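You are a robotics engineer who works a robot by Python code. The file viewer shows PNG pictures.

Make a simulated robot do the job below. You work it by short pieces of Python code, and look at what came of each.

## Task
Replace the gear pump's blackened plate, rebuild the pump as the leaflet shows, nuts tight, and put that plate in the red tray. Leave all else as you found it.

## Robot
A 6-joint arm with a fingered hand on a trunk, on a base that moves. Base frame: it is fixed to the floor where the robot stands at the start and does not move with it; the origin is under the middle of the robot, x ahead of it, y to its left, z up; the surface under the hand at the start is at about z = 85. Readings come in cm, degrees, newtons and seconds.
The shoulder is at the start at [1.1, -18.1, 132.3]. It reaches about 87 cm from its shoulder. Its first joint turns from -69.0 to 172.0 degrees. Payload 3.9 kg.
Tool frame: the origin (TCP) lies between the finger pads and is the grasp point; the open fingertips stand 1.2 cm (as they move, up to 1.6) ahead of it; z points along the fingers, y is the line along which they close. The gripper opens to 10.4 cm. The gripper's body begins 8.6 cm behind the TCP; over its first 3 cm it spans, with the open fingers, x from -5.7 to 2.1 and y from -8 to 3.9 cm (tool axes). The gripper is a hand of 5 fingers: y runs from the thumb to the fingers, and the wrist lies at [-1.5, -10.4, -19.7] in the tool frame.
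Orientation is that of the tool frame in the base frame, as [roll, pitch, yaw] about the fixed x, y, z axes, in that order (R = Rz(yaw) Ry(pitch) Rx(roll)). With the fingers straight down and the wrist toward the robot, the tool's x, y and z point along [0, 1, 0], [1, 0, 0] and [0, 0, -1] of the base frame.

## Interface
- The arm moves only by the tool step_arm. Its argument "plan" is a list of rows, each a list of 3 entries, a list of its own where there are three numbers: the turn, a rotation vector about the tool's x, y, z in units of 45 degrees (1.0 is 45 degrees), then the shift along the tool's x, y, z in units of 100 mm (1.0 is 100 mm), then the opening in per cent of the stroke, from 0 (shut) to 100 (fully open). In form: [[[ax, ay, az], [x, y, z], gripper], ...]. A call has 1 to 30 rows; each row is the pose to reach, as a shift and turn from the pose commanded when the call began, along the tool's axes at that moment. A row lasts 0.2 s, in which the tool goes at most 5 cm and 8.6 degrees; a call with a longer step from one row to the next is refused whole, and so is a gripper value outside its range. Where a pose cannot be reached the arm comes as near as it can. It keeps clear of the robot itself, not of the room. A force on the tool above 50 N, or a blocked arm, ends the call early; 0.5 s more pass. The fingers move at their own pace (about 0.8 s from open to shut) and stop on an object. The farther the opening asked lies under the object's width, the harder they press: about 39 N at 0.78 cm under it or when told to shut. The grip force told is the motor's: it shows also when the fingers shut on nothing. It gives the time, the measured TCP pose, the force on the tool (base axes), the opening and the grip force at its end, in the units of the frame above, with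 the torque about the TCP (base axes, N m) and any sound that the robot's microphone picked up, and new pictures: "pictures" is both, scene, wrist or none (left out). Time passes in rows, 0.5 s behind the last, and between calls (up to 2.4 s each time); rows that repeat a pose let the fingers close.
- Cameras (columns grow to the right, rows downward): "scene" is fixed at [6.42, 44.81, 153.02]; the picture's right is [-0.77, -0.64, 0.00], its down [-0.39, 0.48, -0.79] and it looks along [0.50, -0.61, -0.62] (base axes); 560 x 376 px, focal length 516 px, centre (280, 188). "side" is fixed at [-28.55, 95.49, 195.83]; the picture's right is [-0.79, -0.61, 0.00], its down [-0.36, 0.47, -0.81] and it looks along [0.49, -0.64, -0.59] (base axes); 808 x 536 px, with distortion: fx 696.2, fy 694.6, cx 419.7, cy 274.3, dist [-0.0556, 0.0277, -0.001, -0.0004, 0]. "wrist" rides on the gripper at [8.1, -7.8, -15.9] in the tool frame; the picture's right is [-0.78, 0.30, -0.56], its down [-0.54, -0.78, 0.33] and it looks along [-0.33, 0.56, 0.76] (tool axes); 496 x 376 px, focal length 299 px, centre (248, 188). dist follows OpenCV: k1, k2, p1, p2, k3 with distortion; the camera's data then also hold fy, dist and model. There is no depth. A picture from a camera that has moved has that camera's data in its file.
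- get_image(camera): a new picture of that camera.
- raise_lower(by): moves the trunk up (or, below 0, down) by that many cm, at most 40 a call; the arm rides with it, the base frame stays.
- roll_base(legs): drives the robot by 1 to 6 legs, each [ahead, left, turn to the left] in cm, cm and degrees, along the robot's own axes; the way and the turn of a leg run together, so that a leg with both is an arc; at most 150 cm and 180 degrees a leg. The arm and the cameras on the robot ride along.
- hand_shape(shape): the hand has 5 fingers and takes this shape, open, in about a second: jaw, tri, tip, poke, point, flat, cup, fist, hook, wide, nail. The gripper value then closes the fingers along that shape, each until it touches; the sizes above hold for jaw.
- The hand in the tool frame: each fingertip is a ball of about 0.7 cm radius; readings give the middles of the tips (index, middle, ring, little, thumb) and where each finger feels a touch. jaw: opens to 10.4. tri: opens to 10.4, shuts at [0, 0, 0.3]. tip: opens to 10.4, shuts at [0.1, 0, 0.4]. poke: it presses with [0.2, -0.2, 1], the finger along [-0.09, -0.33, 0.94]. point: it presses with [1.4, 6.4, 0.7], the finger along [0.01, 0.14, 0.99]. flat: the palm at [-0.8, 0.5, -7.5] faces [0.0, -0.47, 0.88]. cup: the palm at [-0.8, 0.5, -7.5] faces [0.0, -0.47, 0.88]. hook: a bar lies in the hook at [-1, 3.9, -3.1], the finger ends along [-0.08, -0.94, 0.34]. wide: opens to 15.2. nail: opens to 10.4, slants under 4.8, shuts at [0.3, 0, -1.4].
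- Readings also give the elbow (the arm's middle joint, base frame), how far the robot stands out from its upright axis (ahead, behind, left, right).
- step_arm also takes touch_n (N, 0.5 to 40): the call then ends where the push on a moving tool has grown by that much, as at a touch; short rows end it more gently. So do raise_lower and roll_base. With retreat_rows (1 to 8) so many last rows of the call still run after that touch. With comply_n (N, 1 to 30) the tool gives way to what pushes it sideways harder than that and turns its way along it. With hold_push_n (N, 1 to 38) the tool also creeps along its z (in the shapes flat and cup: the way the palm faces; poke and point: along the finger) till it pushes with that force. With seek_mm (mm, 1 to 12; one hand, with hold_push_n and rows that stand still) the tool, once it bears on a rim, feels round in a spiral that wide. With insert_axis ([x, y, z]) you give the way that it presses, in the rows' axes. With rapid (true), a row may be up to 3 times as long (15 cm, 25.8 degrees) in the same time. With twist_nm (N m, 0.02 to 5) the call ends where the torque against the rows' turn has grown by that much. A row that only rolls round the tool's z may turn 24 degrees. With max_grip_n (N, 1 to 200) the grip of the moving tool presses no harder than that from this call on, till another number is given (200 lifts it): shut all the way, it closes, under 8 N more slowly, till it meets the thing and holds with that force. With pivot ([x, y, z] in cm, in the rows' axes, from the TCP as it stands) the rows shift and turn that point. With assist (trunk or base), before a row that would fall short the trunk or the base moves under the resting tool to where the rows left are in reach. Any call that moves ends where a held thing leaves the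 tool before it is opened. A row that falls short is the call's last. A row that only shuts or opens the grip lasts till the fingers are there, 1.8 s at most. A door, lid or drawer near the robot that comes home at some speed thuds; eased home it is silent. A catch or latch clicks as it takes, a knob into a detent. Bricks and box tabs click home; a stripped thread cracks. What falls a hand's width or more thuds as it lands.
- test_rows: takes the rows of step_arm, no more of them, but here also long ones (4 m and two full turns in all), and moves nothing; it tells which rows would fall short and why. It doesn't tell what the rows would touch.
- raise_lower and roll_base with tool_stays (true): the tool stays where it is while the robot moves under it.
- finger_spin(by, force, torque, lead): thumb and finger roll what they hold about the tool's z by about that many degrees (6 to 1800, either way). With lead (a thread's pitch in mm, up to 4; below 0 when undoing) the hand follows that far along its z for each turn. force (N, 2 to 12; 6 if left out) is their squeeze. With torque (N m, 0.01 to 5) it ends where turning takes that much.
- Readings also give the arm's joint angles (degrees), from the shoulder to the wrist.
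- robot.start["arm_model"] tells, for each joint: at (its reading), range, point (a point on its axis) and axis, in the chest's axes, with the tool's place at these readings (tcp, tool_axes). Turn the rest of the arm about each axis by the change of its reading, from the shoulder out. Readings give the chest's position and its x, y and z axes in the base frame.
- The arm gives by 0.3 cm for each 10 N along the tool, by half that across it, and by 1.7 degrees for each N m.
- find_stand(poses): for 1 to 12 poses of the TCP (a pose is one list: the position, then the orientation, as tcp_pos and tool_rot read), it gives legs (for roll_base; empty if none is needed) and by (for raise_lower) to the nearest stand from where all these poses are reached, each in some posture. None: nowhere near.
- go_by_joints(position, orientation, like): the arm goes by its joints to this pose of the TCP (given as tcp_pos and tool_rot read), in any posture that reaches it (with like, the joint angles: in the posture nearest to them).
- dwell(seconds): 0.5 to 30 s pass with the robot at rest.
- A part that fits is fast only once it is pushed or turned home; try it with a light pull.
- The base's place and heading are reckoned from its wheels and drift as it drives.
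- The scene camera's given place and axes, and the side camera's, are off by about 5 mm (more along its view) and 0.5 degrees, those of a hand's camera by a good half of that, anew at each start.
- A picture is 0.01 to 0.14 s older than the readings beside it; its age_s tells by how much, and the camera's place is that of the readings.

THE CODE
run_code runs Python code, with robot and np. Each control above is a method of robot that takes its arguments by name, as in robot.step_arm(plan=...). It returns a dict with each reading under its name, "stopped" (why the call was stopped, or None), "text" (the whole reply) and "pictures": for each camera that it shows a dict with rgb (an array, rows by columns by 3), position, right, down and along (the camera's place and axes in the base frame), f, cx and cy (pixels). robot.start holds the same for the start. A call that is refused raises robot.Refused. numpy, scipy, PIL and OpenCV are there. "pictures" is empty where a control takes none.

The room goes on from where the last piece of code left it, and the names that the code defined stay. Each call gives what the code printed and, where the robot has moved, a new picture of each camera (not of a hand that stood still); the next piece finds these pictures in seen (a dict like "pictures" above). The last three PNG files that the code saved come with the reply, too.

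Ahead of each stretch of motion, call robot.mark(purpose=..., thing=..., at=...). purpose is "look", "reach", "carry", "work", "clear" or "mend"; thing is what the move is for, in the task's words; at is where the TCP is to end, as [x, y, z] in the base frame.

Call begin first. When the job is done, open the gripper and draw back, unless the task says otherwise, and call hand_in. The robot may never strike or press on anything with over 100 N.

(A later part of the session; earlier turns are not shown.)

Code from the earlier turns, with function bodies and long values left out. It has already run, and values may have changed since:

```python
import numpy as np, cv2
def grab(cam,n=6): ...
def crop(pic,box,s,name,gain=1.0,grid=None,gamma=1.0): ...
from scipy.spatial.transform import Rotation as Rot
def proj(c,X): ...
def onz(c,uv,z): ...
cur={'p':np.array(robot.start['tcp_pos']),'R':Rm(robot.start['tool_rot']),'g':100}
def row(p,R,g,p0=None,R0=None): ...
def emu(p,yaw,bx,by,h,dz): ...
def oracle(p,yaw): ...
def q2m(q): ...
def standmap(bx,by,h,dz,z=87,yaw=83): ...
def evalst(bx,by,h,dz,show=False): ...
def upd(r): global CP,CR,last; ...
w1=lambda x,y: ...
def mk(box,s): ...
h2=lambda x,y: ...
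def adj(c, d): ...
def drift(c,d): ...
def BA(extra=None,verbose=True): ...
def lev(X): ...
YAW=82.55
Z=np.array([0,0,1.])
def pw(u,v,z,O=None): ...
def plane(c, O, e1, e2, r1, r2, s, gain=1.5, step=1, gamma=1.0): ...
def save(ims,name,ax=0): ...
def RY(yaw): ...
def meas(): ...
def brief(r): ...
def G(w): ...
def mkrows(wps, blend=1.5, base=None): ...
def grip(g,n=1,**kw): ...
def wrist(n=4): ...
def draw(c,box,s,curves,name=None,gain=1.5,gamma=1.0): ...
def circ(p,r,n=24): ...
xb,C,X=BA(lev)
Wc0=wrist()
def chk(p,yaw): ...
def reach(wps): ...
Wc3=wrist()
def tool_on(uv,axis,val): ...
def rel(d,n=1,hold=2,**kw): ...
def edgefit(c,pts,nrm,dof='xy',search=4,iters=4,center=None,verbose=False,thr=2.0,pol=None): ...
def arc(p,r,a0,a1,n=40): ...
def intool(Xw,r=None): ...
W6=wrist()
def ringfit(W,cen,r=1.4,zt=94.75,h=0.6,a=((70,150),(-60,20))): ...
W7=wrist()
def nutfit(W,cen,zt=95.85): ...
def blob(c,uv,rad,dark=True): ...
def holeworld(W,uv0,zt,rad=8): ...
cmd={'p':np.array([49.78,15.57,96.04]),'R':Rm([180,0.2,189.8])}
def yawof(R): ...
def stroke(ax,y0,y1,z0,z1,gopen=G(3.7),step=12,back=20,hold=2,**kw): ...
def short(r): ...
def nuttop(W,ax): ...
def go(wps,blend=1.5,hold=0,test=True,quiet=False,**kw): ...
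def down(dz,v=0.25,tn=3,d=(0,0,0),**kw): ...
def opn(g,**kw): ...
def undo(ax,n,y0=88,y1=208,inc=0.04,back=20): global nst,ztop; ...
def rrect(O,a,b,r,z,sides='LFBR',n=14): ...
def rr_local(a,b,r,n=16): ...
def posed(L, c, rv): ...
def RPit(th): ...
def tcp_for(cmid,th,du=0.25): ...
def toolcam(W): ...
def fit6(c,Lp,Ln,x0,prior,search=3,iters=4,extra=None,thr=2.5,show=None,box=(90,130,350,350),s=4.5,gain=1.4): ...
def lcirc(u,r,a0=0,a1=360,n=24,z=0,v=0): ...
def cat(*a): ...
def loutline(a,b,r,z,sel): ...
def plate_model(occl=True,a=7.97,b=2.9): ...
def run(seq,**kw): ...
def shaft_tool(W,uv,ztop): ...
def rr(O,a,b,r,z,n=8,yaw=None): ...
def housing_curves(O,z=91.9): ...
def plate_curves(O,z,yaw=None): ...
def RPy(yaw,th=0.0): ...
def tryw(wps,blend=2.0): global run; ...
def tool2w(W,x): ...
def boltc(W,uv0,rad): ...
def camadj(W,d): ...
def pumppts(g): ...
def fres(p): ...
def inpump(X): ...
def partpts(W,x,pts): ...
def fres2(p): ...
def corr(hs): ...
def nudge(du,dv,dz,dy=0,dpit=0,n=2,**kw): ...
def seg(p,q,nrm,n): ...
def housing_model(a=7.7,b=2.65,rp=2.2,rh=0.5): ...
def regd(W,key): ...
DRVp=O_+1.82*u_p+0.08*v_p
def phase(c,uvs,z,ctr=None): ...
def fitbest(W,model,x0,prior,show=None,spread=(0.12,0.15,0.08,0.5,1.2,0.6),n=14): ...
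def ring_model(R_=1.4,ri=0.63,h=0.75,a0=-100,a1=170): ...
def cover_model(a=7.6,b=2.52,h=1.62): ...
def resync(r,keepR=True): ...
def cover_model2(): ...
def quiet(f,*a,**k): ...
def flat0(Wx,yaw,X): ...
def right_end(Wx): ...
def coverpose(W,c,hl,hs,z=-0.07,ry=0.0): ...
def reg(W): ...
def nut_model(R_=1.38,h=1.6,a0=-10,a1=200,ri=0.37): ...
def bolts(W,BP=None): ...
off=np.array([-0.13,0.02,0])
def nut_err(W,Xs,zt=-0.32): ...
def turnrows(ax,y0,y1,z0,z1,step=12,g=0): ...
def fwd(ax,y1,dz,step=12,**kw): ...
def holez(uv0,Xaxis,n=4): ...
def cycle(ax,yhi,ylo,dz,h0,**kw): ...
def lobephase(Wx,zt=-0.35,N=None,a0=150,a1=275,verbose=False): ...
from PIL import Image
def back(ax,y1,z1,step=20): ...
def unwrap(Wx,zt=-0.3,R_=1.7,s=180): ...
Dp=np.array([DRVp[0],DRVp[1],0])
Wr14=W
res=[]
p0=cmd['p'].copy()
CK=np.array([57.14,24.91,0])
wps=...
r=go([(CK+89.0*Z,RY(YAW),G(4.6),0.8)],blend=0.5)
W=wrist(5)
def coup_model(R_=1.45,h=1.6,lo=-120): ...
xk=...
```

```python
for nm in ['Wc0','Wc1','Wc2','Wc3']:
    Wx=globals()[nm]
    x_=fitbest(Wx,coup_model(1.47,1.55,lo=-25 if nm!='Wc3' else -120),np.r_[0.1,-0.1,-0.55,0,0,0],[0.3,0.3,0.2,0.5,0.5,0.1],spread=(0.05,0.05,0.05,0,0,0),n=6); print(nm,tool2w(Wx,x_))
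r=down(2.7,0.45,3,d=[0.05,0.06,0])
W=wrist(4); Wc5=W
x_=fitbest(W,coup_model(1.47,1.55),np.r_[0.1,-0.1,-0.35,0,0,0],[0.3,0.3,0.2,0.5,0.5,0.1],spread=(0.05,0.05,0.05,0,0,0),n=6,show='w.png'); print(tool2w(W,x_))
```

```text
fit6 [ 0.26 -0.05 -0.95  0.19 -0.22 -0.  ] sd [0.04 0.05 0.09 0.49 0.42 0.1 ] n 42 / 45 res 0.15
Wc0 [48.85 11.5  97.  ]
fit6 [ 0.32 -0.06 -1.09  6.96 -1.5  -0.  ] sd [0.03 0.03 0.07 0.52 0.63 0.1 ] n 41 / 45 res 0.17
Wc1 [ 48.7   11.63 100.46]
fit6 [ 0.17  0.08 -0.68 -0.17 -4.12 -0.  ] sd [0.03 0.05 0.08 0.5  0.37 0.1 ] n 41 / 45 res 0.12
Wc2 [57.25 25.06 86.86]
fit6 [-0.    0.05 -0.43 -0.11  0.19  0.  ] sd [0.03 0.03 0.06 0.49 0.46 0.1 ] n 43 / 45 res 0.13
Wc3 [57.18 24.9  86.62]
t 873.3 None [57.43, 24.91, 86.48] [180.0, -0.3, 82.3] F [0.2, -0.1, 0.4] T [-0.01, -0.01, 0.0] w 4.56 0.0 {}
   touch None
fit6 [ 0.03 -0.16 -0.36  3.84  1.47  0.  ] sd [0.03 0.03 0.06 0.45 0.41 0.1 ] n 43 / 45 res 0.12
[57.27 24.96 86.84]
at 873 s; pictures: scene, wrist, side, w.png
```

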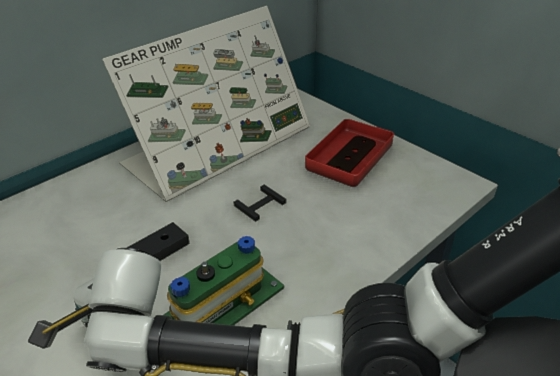

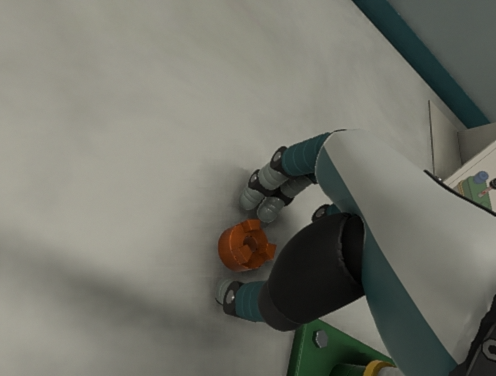

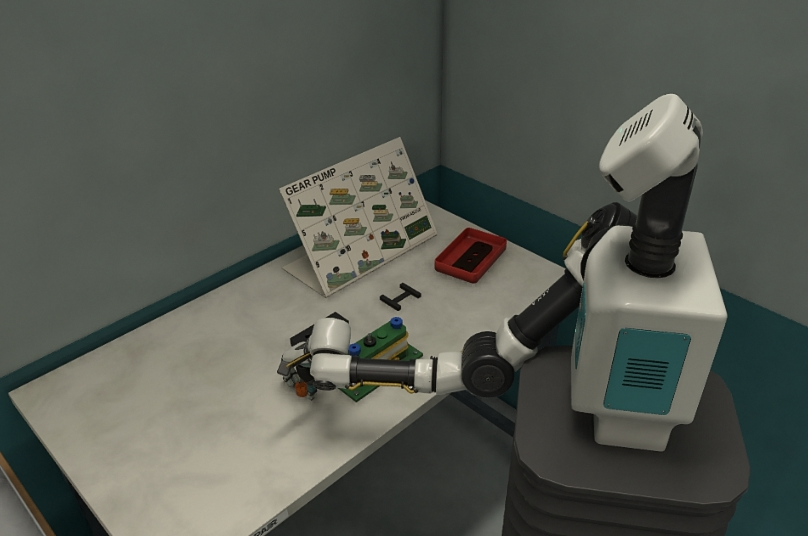

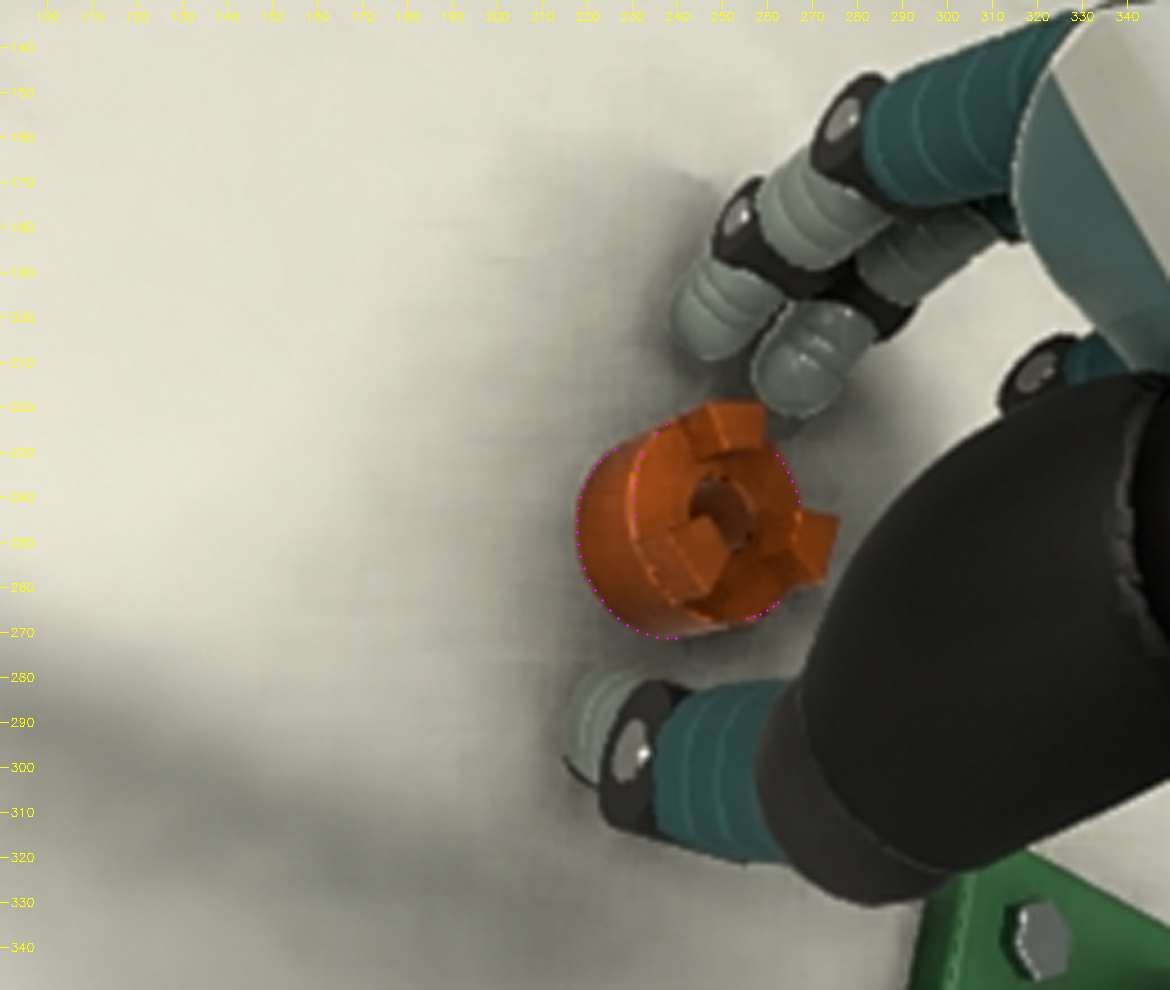

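```python
p0=cmd['p']+np.array([-0.1,0,-0.15])
r=run([(p0,cmd['R'],G(3.8)),(p0,cmd['R'],0)],max_grip_n=25); short(r); print(r['fingertips'],r.get('touch'))
robot.mark(purpose='carry',thing='orange coupling',at=[float(DRVp[0]),float(DRVp[1]),96.1])
r=run([(p0+dz*Z,cmd['R'],0) for dz in [0.6,1.6,2.8]]); short(r); print(r['fingertips'],r.get('touch'))
W=wrist(5); Wc6=W
x_=fitbest(W,coup_model(1.47,1.55,lo=-25),np.r_[0.1,-0.1,-0.5,0,0,0],[0.3,0.3,0.1,2,2,0.1],spread=(0.05,0.05,0.05,0,0,0),n=6,show='a.png'); print(tool2w(W,x_))
Image.fromarray(np.hstack([crop(Wx,(210,200,290,280),8,None,1.5,10,0.8) for Wx in [Wc0,W]])).save('w.png')
```

```text
t 874.7 None [57.27, 24.87, 86.21] [180.0, -0.3, 82.3] F [-0.4, 0.5, -0.6] T [0.0, 0.01, 0.01] w 2.18 21.8 {}
[[0.96, 1.62, 0.44], [-0.93, 1.7, 0.33], [-2.54, -0.71, -5.83], [-3.62, -0.83, -6.37], [-0.06, -2.02, 0.27]] [[0.79, 1.27, 0.42], [-0.67, 1.31, 0.3], None, None, [0.0, -1.51, 0.3]]
t 875.9 None [57.24, 24.84, 89.0] [180.0, -0.3, 82.3] F [0.3, 0.8, -1.3] T [-0.01, -0.03, 0.01] w 1.98 22.2 {}
[[0.87, 1.55, 0.34], [-0.93, 1.7, 0.33], [-2.4, -0.61, -6.44], [-3.67, -0.67, -6.99], [-0.06, -2.02, 0.27]] [[0.73, 1.28, 0.35], [-0.7, 1.31, 0.33], None, None, [0.06, -1.5, 0.33]]
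fit6 [ 0.1  -0.11 -0.55  3.32 -0.53 -0.  ] sd [0.03 0.03 0.07 1.19 0.6  0.1 ] n 44 / 45 res 0.14
[57.14 24.95 89.55]
at 876 s; pictures: scene, wrist, side, a.png, w.png
```

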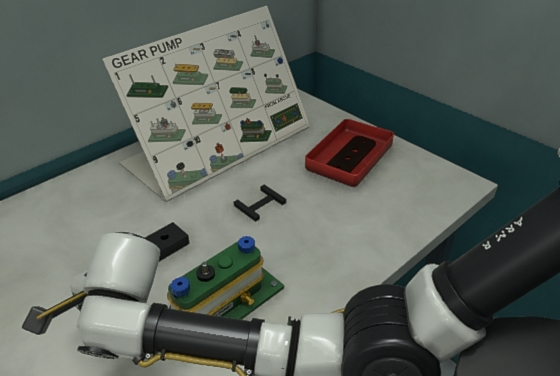

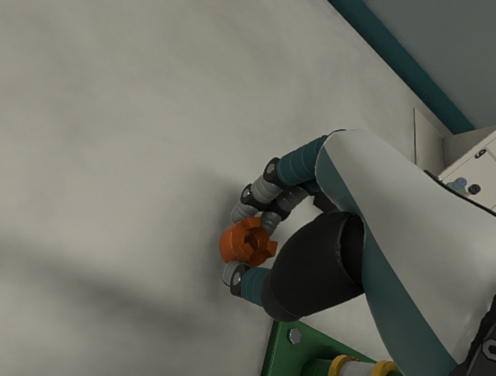

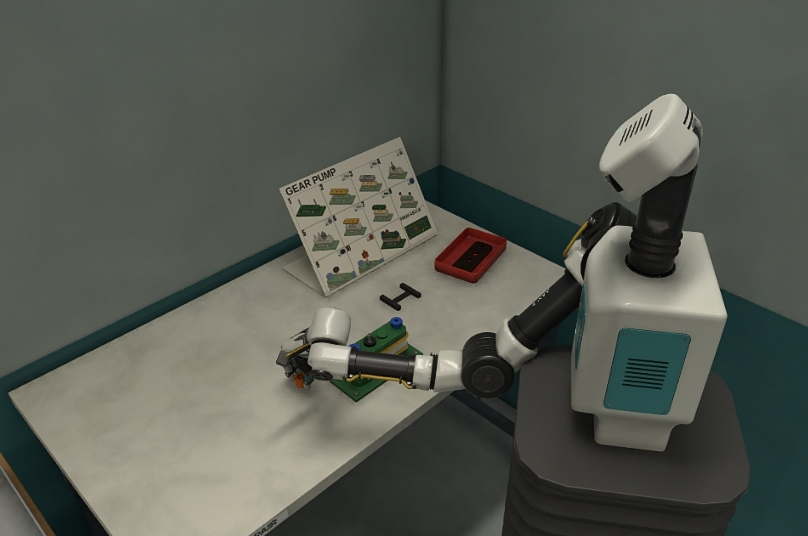

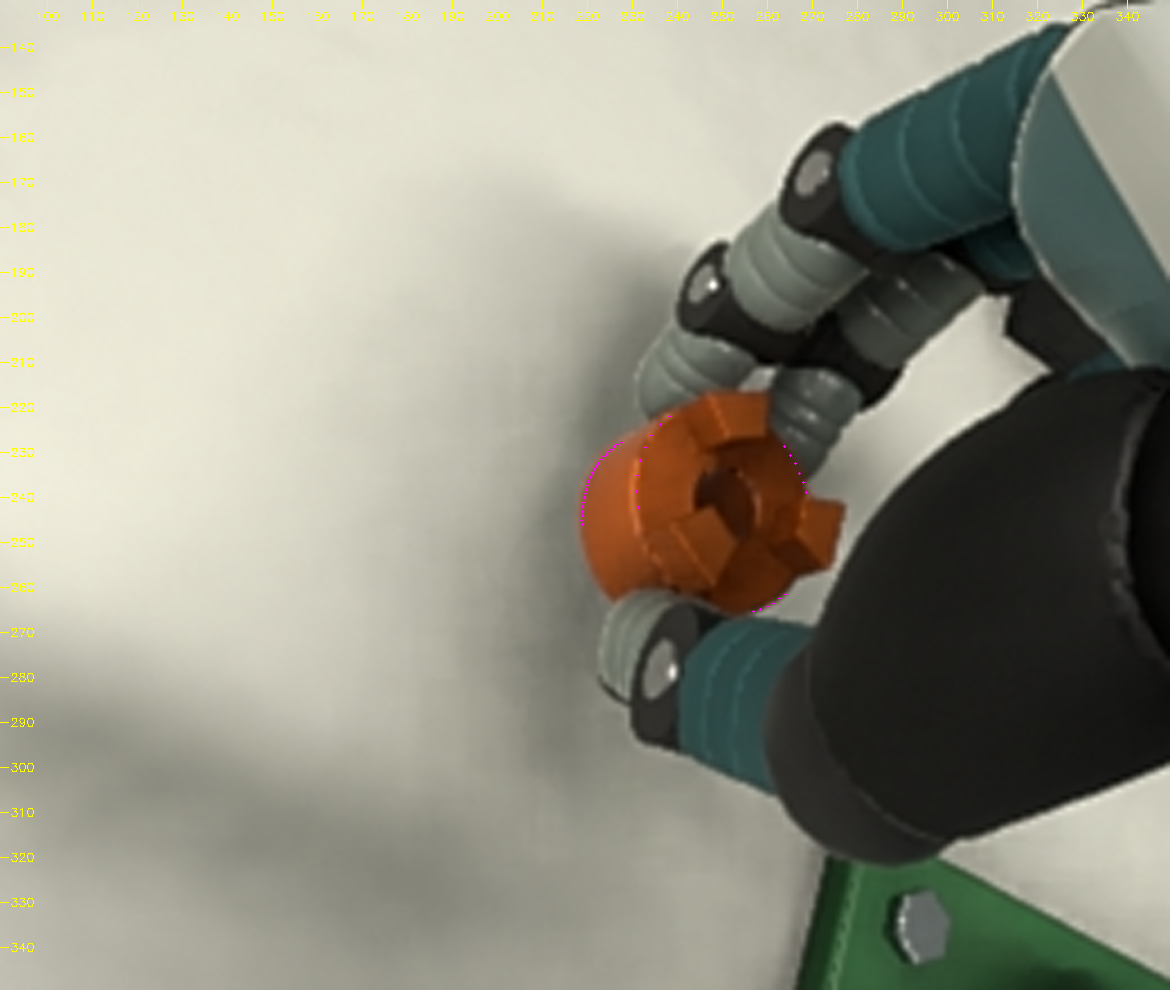

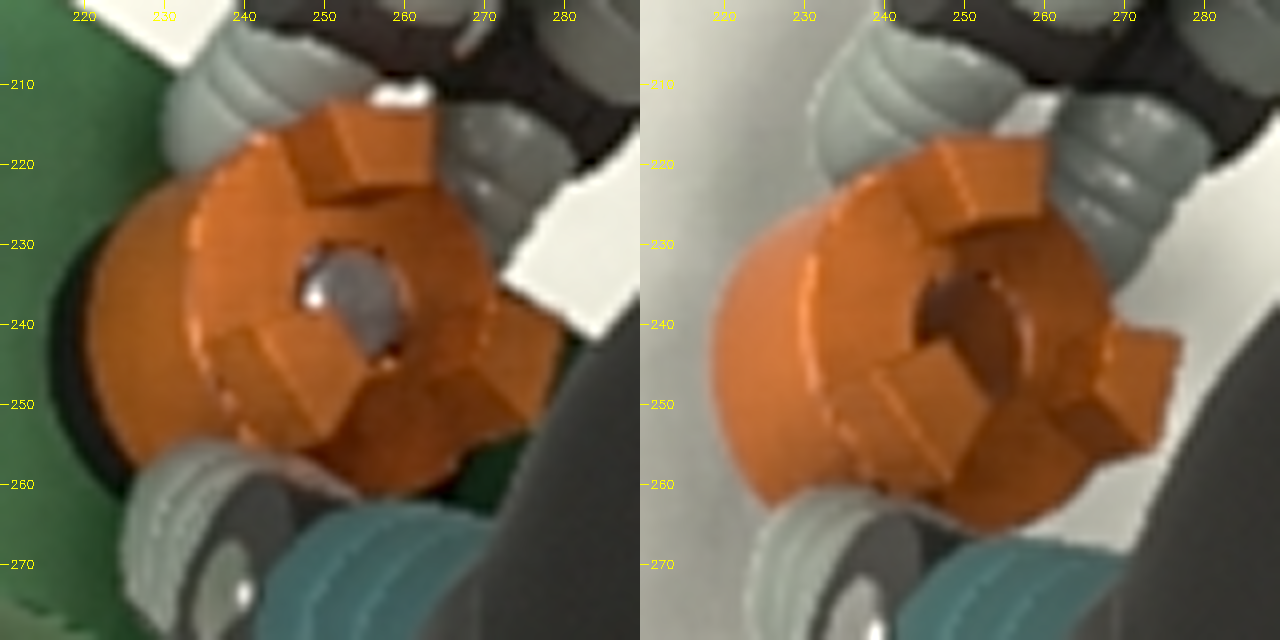

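```python
def orange_edges(Wx,C0,R_=1.47,h=1.55):
    # silhouette radii via redness
    im=Wx['f32'].astype(float); return (im[...,0]-0.5*(im[...,1]+im[...,2]))/(im.mean(-1)+15)
def coup_model2(R_=1.47,h=1.55):
    return cat(lcirc(0,R_,-35,38,20,h-0.02),lcirc(0,R_,118,148,8,0.03),lcirc(0,R_,-150,-128,7,0.03),lcirc(0,R_,-15,40,10,0.05))
for nm,z in [('Wc4',2.45),('Wc3',-0.45),('Wc5',-0.25),('Wc6',-0.5),('Wc2',-0.6),('Wc0',-0.65)]:
    Wx=globals()[nm]; print(nm,end=' ')
    x_=fitbest(Wx,coup_model2(),np.r_[0.1,-0.1,z,0,0,0],[0.5,0.5,0.03,5,5,0.1],spread=(0.08,0.08,0.0,0,0,0),n=10)
c0=reg(Wc0); Rt0=Rot.from_euler('xyz',c0['rot'],degrees=True).as_matrix()
print('Wc0 reg',c0['tcp'],c0['rot'],'shaft tip in tool',Rt0.T@(Dp+96.64*Z-c0['tcp']), 'px',proj(c0,np.array([Dp+96.64*Z])))
tc=toolcam(W)
for z in [-0.4,-0.5,-0.6]: print(z,onz(tc,(253.7,237.6),z),onz(tc,(251.3,241.3),z))
ims=[]
for Wx,cx,cy in [(Wc3,252,240),(Wc5,249.5,243.5),(Wc6,251.3,241.3)]:
    im=Wx['f32'].astype(np.float32); M=np.float32([[10,0,-(cx-36)*10],[0,10,-(cy-30)*10]])
    ims.append(np.clip(cv2.warpAffine(im,M,(660,620),flags=cv2.INTER_CUBIC)*1.5,0,255).astype(np.uint8))
Image.fromarray(np.hstack(ims)).save('a.png')
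```

```text
Wc4 fit6 [ 0.1  -0.09  2.45  1.24  0.53  0.  ] sd [0.02 0.02 0.03 1.54 0.96 0.1 ] n 44 / 45 res 0.12
Wc3 fit6 [-0.03  0.07 -0.44  0.52  2.06  0.  ] sd [0.02 0.03 0.03 1.46 0.8  0.1 ] n 44 / 45 res 0.15
Wc5 fit6 [-0.03 -0.15 -0.26  1.76  2.13 -0.  ] sd [0.02 0.03 0.03 1.26 0.53 0.1 ] n 44 / 45 res 0.13
Wc6 fit6 [ 0.08 -0.11 -0.51  2.69 -0.54 -0.  ] sd [0.02 0.02 0.03 1.48 0.75 0.1 ] n 45 / 45 res 0.14
Wc2 fit6 [ 0.12  0.04 -0.64 -3.27 -2.84 -0.  ] sd [0.02 0.03 0.04 1.71 0.85 0.1 ] n 40 / 45 res 0.14
Wc0 fit6 [ 0.15  0.05 -0.68 -1.96 -0.12 -0.  ] sd [0.02 0.04 0.03 1.93 0.75 0.1 ] n 40 / 45 res 0.17
reg 3 [-0.05 -0.   -0.12  0.04 -0.01  0.02]
Wc0 reg [48.88 11.17 95.97] [179.81   0.06  82.48] shaft tip in tool [ 0.09  0.25 -0.67] px [[254.36 236.16]]
-0.4 [-0.05  0.28 -0.4 ] [ 0.03 -0.03 -0.4 ]
-0.5 [ 0.01  0.23 -0.5 ] [ 0.09 -0.08 -0.5 ]
-0.6 [ 0.06  0.17 -0.6 ] [ 0.14 -0.13 -0.6 ]
at 876 s; pictures: a.png
```

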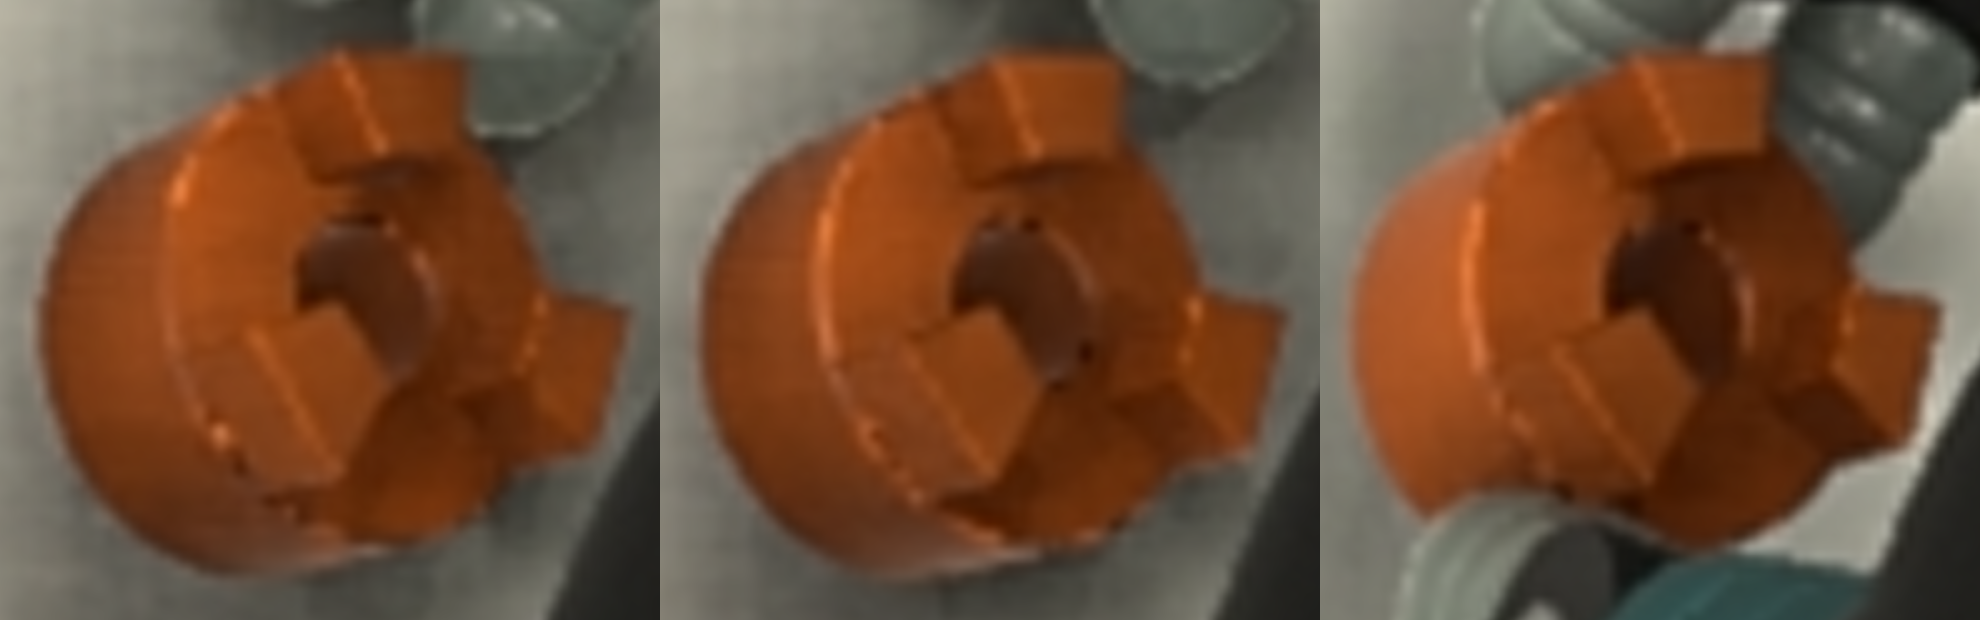

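```python
T=np.array([49.28,11.08,0])
wps=[(np.array([56.8,24,95.5]),None,None,2.5),(np.array([54,16.5,99.8]),None,None,3.0),(T+np.array([0.4,0.4,99.7]),None,None,2.2),(T+98.35*Z,None,None,0.6)]
print(tryw(wps,1.3))
r=go(wps,blend=1.3); print(r['fingertips'],r.get('touch'))
def coup_err(W,z=-0.5):
    c=reg(W); Rt=Rot.from_euler('xyz',c['rot'],degrees=True).as_matrix()
    x_=fitbest(W,coup_model2(),np.r_[0.08,-0.1,z,0,0,0],[0.5,0.5,0.03,1.5,1.5,0.1],spread=(0.05,0.05,0.0,0,0,0),n=8)
    Xb=c['tcp']+Rt@(x_[:3]+np.array([0,0,1.55]))
    print('tcp reg',np.round(c['tcp'],2),np.round(c['rot'],2),'bottom',np.round(Xb,2),'err',np.round((Dp-Xb)[:2],2)); return c,Xb
W=wrist(6); Wc7=W; c,Xb=coup_err(W)
draw(c,np.array((190,200,290,290)),10,[circ(Dp+96.64*Z,0.45),circ(Dp+94.7*Z,0.6),circ(Dp+94.72*Z,1.4),circ(Dp+93.97*Z,1.4)],'w.png',1.8,0.8)
S=adj(grab('scene',6),xb[6:12]); D=adj(grab('side',6),xb[12:18])
draw(D,np.array((350,315,390,355)),20,[circ(Dp+off+96.64*Z,0.45),circ(Dp+off+94.72*Z,1.4),circ(Dp+off+Xb[2]*Z,1.47)],'s.png',1.8,0.8)
```

```text
ok 13 rows
t 878.9 None [49.25, 11.03, 98.34] [180.0, -0.3, 82.3] F [0.2, 0.4, 0.0] T [-0.04, 0.01, 0.02] w 1.99 23.4 {}
   meas-cmd [-0.03 -0.05 -0.01] touch [[0.85, 1.33, 0.4], [-0.64, 1.39, 0.42], None, None, [-0.04, -1.59, 0.29]]
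[[0.92, 1.69, 0.34], [-0.89, 1.71, 0.37], [-2.47, -0.38, -6.59], [-3.78, -0.54, -7.08], [0.0, -2.01, 0.36]] [[0.85, 1.33, 0.4], [-0.64, 1.39, 0.42], None, None, [-0.04, -1.59, 0.29]]
reg 3 [ 0.03  0.08  0.03 -0.01  0.    0.09]
fit6 [ 0.23 -0.18 -0.66  0.21  0.36 -0.  ] sd [0.02 0.03 0.03 1.26 0.87 0.1 ] n 38 / 45 res 0.13
tcp reg [49.19 11.07 98.42] [179.91  -0.37  82.33] bottom [49.05 11.33 97.53] err [ 0.09 -0.1 ]
at 879 s; pictures: scene, wrist, side, w.png, s.png
```

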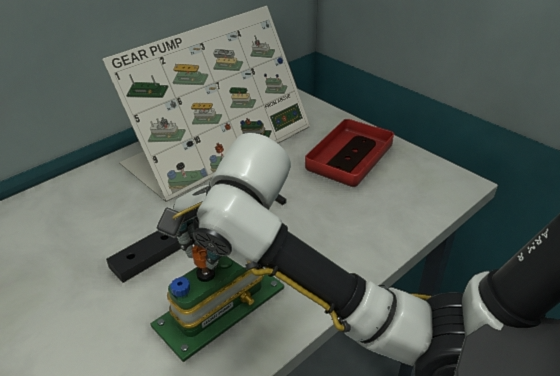

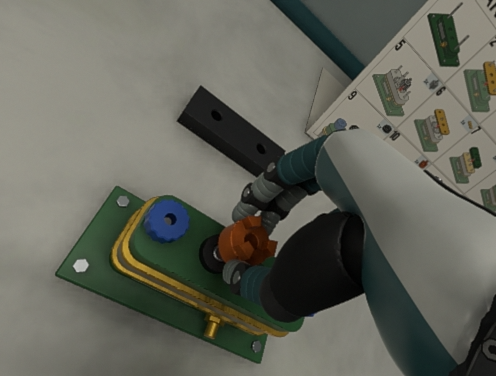

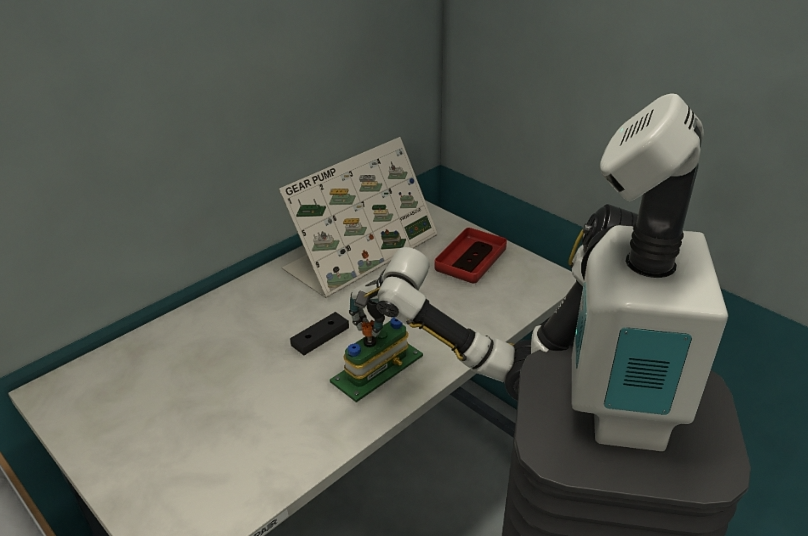

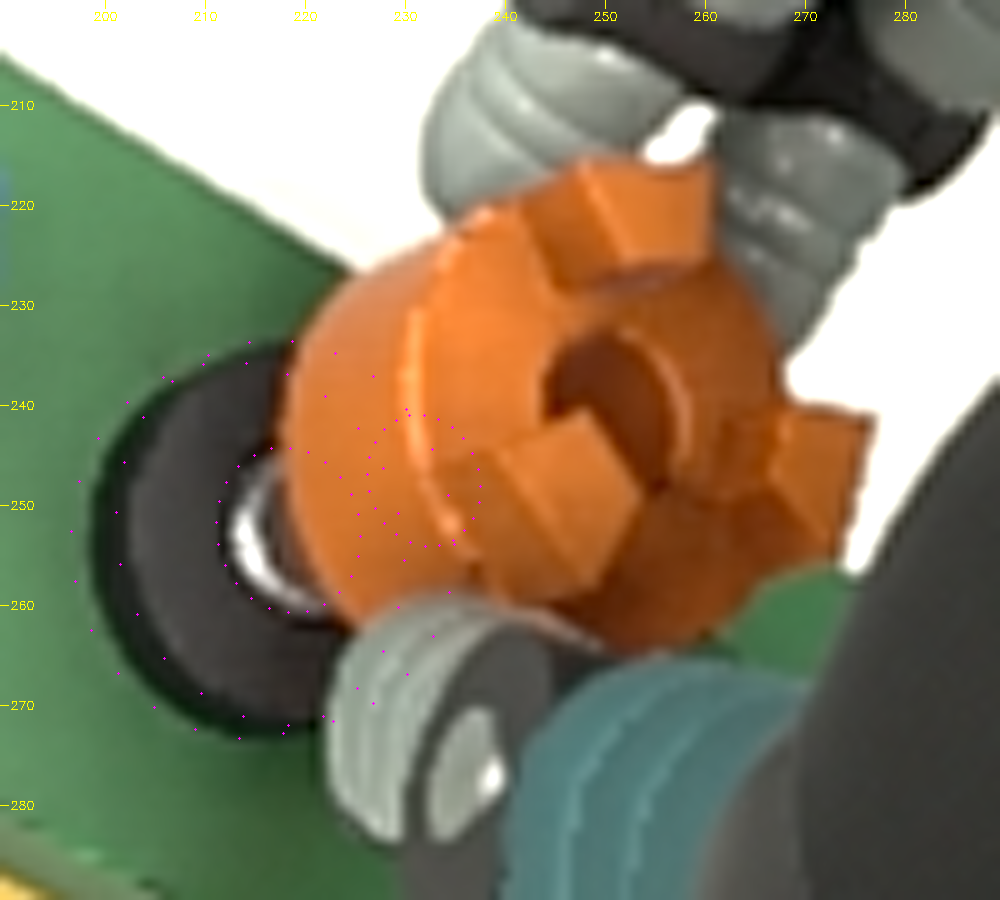

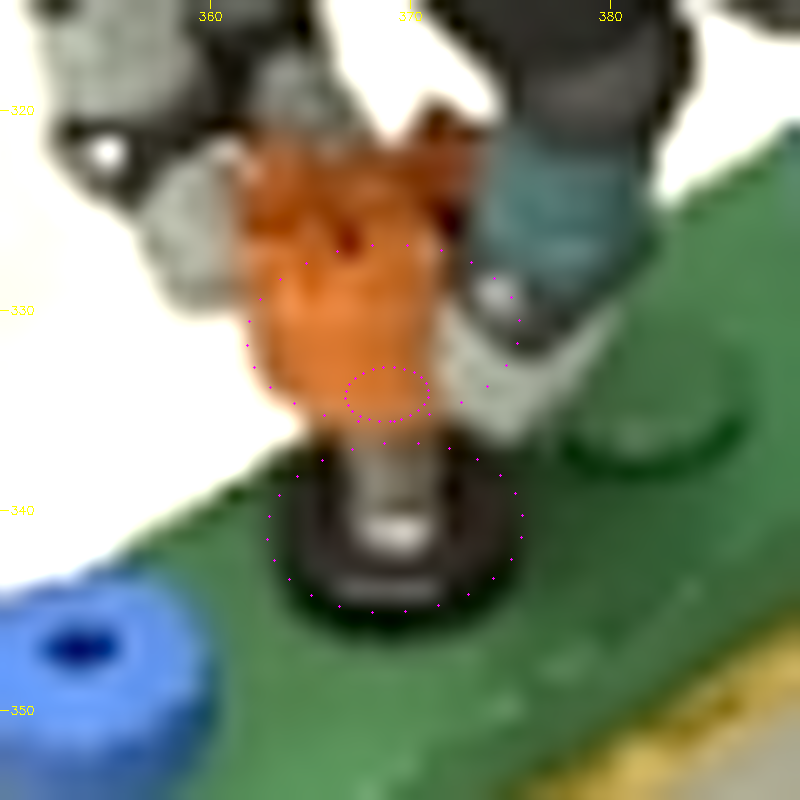

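```python
r=down(1.7,0.14,5.0,d=[0.04,-0.04,0]); print(cmd['p'], r['fingertips'])
W=wrist(6); Wc8=W; c,Xb=coup_err(W)
draw(c,np.array((190,200,290,290)),10,[circ(Dp+96.64*Z,0.45),circ(Dp+94.72*Z,1.4),circ(Dp+93.97*Z,1.4)],'w.png',1.8,0.8)
```

```text
t 881.9 None [49.17, 11.06, 96.98] [179.9, -0.5, 82.1] F [-0.5, 2.2, 2.7] T [0.03, -0.01, 0.03] w 1.61 25.3 {}
   touch [[0.79, 1.24, 0.42], [-0.48, 1.41, 0.89], None, None, [-0.07, -1.45, 0.2]]
[49.32 11.04 96.65] [[0.79, 1.36, 0.39], [-0.75, 1.59, 0.45], [-2.47, -0.38, -6.59], [-3.78, -0.54, -7.08], [-0.04, -1.54, 0.23]]
reg 3 [ 0.06 -0.01 -0.    0.   -0.02  0.01]
fit6 [-0.02 -0.15 -0.5   0.87  6.14 -0.  ] sd [0.02 0.02 0.03 1.01 0.63 0.1 ] n 42 / 45 res 0.13
tcp reg [49.18 11.05 97.  ] [179.81  -0.49  82.33] bottom [49.03 11.05 95.95] err [0.11 0.17]
at 882 s; pictures: scene, wrist, side, w.png
```

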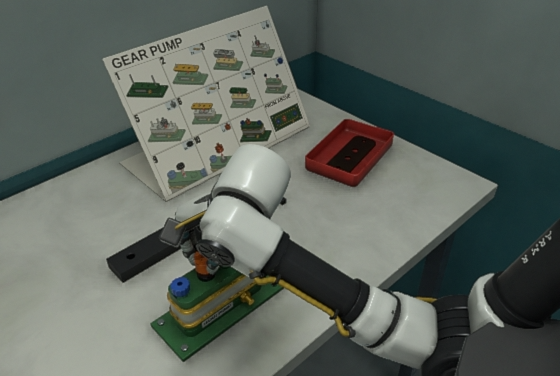

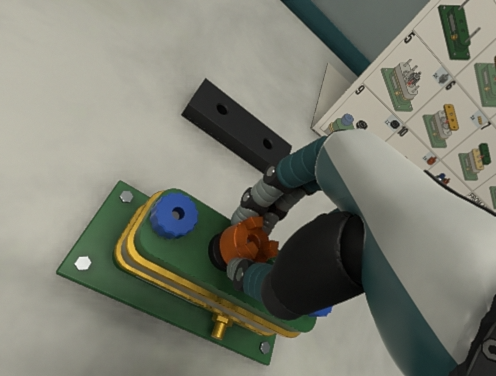

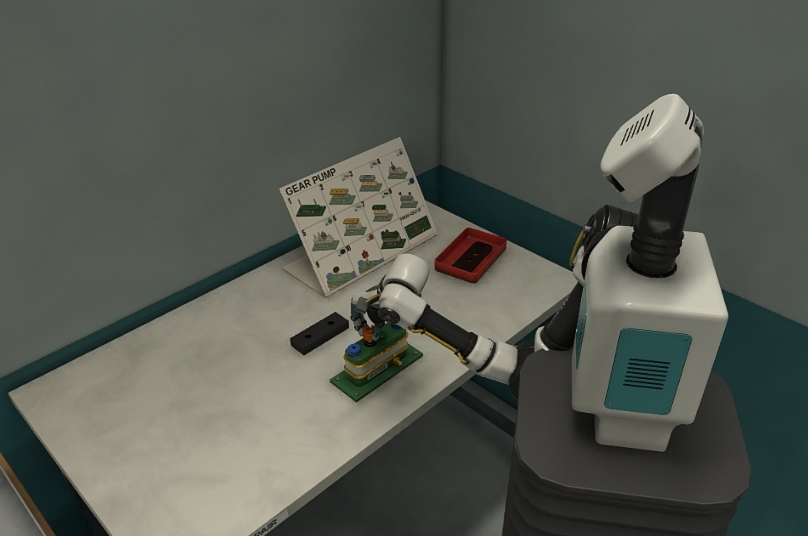

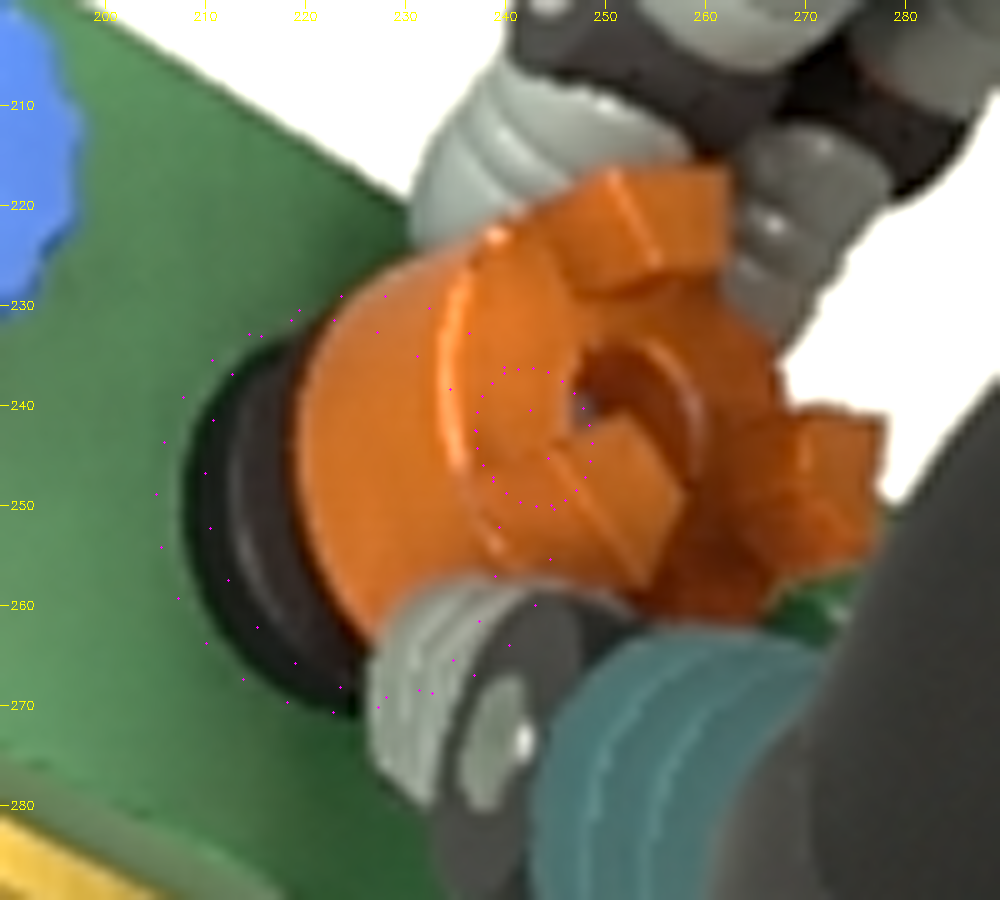

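```python
p0=cmd['p'].copy(); R0=cmd['R']
seq=[(p0+np.array([0.02,0.12,0.08]),R0,0),(p0+np.array([0.03,0.24,0.08]),R0,0),(p0+np.array([0.03,0.24,-0.05]),R0,0),(p0+np.array([0.03,0.24,-0.2]),R0,0)]
r=run(seq,touch_n=8); short(r); print(cmd['p'], r['fingertips'],r.get('touch'))
W=wrist(6); Wc9=W; c,Xb=coup_err(W)
draw(c,np.array((190,200,290,290)),10,[circ(Dp+96.64*Z,0.45),circ(Dp+94.72*Z,1.4),circ(Dp+93.97*Z,1.4)],'w.png',1.8,0.8)
```

```text
t 883.0 None [49.2, 11.04, 96.65] [180.0, -0.3, 82.2] F [-1.1, -0.7, 2.6] T [-0.04, -0.02, 0.06] w 1.57 25.6 {}
[49.35 11.28 96.45] [[0.78, 1.23, 0.43], [-1.04, 1.54, 0.3], [-2.47, -0.38, -6.59], [-3.78, -0.54, -7.08], [-0.12, -1.67, 0.2]] [[0.72, 1.18, 0.37], [-0.67, 1.29, 0.95], None, None, [-0.13, -1.49, 0.27]]
reg 3 [-0.02 -0.03 -0.09  0.03 -0.02  0.01]
fit6 [ 0.02 -0.1  -0.49  4.03  2.68  0.  ] sd [0.02 0.02 0.03 1.02 0.54 0.1 ] n 37 / 45 res 0.13
tcp reg [49.25 11.17 96.7 ] [179.79  -0.43  82.3 ] bottom [49.15 11.21 95.64] err [-0.02  0.02]
at 883 s; pictures: scene, wrist, side, w.png
```

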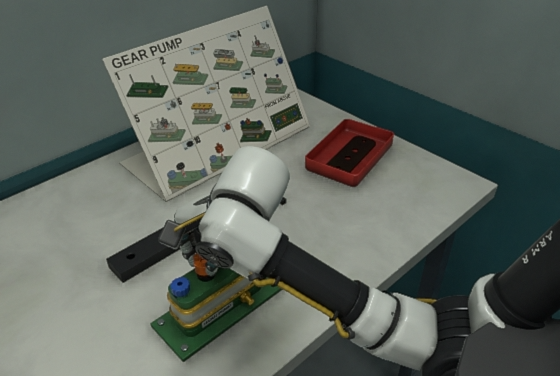

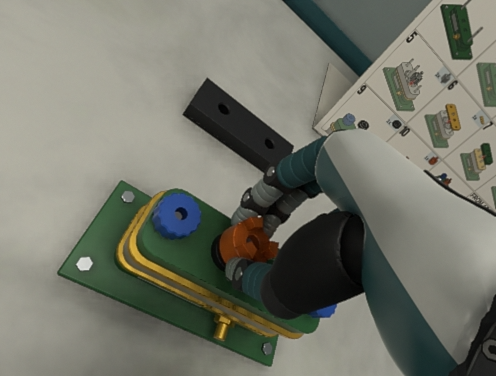

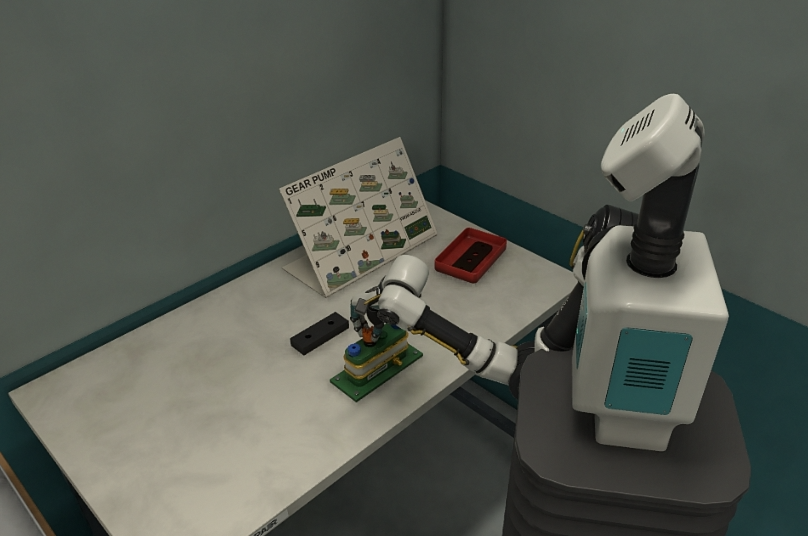

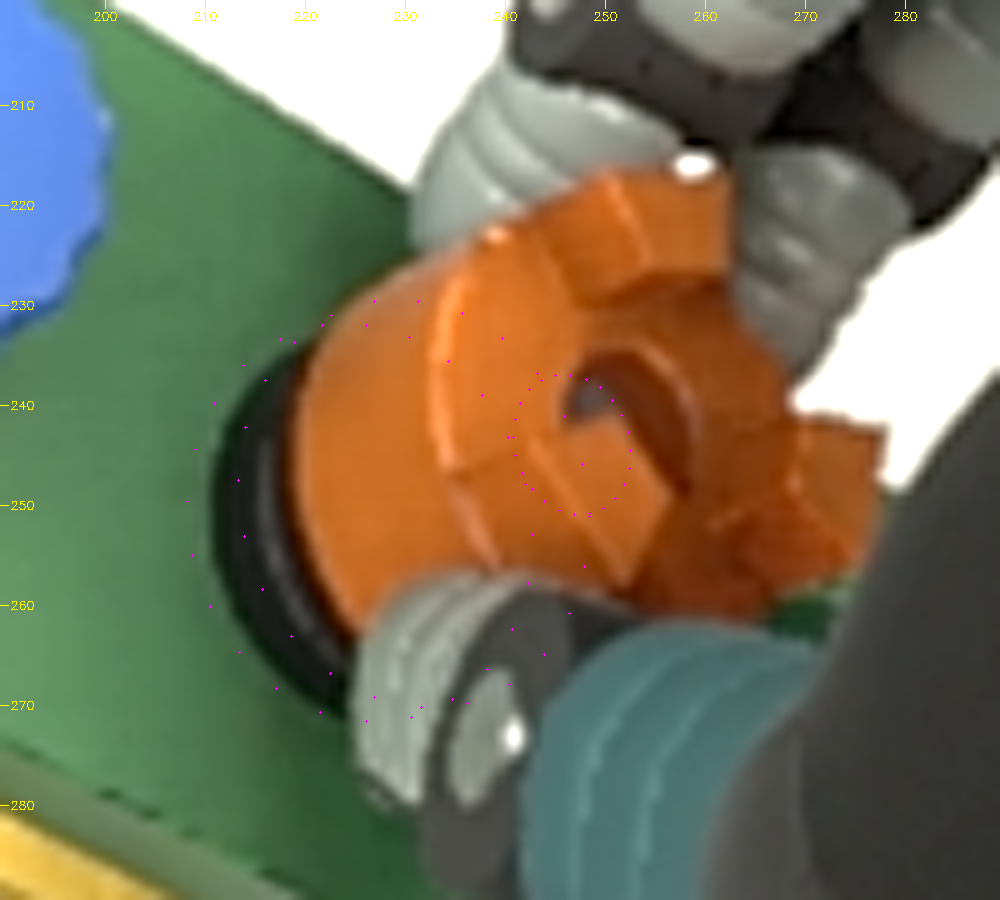

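```python
robot.mark(purpose='work',thing='orange coupling',at=[49.25,11.15,96.05])
r=down(1.0,0.1,15.0); print(cmd['p'], r['fingertips']); print(r['text'].split('\n')[-2:])
W=wrist(6); Wc10=W; c,Xb=coup_err(W)
c0=reg(Wc0)
Image.fromarray(np.hstack([draw(cc_,np.array((205,200,290,280)),8,[circ(Dp+96.64*Z,0.45),circ(Dp+93.97*Z,1.4)],None,1.6,0.8) for cc_ in [c0,c]])).save('w.png')
```

```text
t 885.2 None [49.36, 11.21, 96.03] [179.6, -0.4, 82.2] F [-1.5, -0.4, 8.5] T [-0.03, -0.08, 0.02] w 1.56 25.2 {}
   touch [[0.68, 1.28, 0.41], [-0.74, 1.27, 0.68], None, None, [-0.12, -1.59, 0.28]]
[49.35 11.28 95.45] [[0.78, 1.23, 0.43], [-1.01, 1.45, 0.27], [-2.47, -0.38, -6.59], [-3.78, -0.54, -7.08], [-0.11, -1.75, 0.34]]
['chest position: [-8.4, 12.24, 132.41]', 'chest axes: [[0.887, 0.4618, -0.0025], [-0.4618, 0.887, 0.0016], [0.0029, -0.0003, 1.0]]']
reg 3 [-0.07  0.11 -0.1   0.1  -0.03 -0.06]
fit6 [ 0.01 -0.14 -0.51  0.47  0.42  0.  ] sd [0.02 0.03 0.03 1.12 0.56 0.1 ] n 39 / 45 res 0.22
tcp reg [49.28 11.22 96.02] [179.49  -0.4   82.25] bottom [49.15 11.25 94.97] err [-0.02 -0.03]
reg 3 [-0.05 -0.   -0.12  0.04 -0.01  0.02]
at 885 s; pictures: scene, wrist, side, w.png
```

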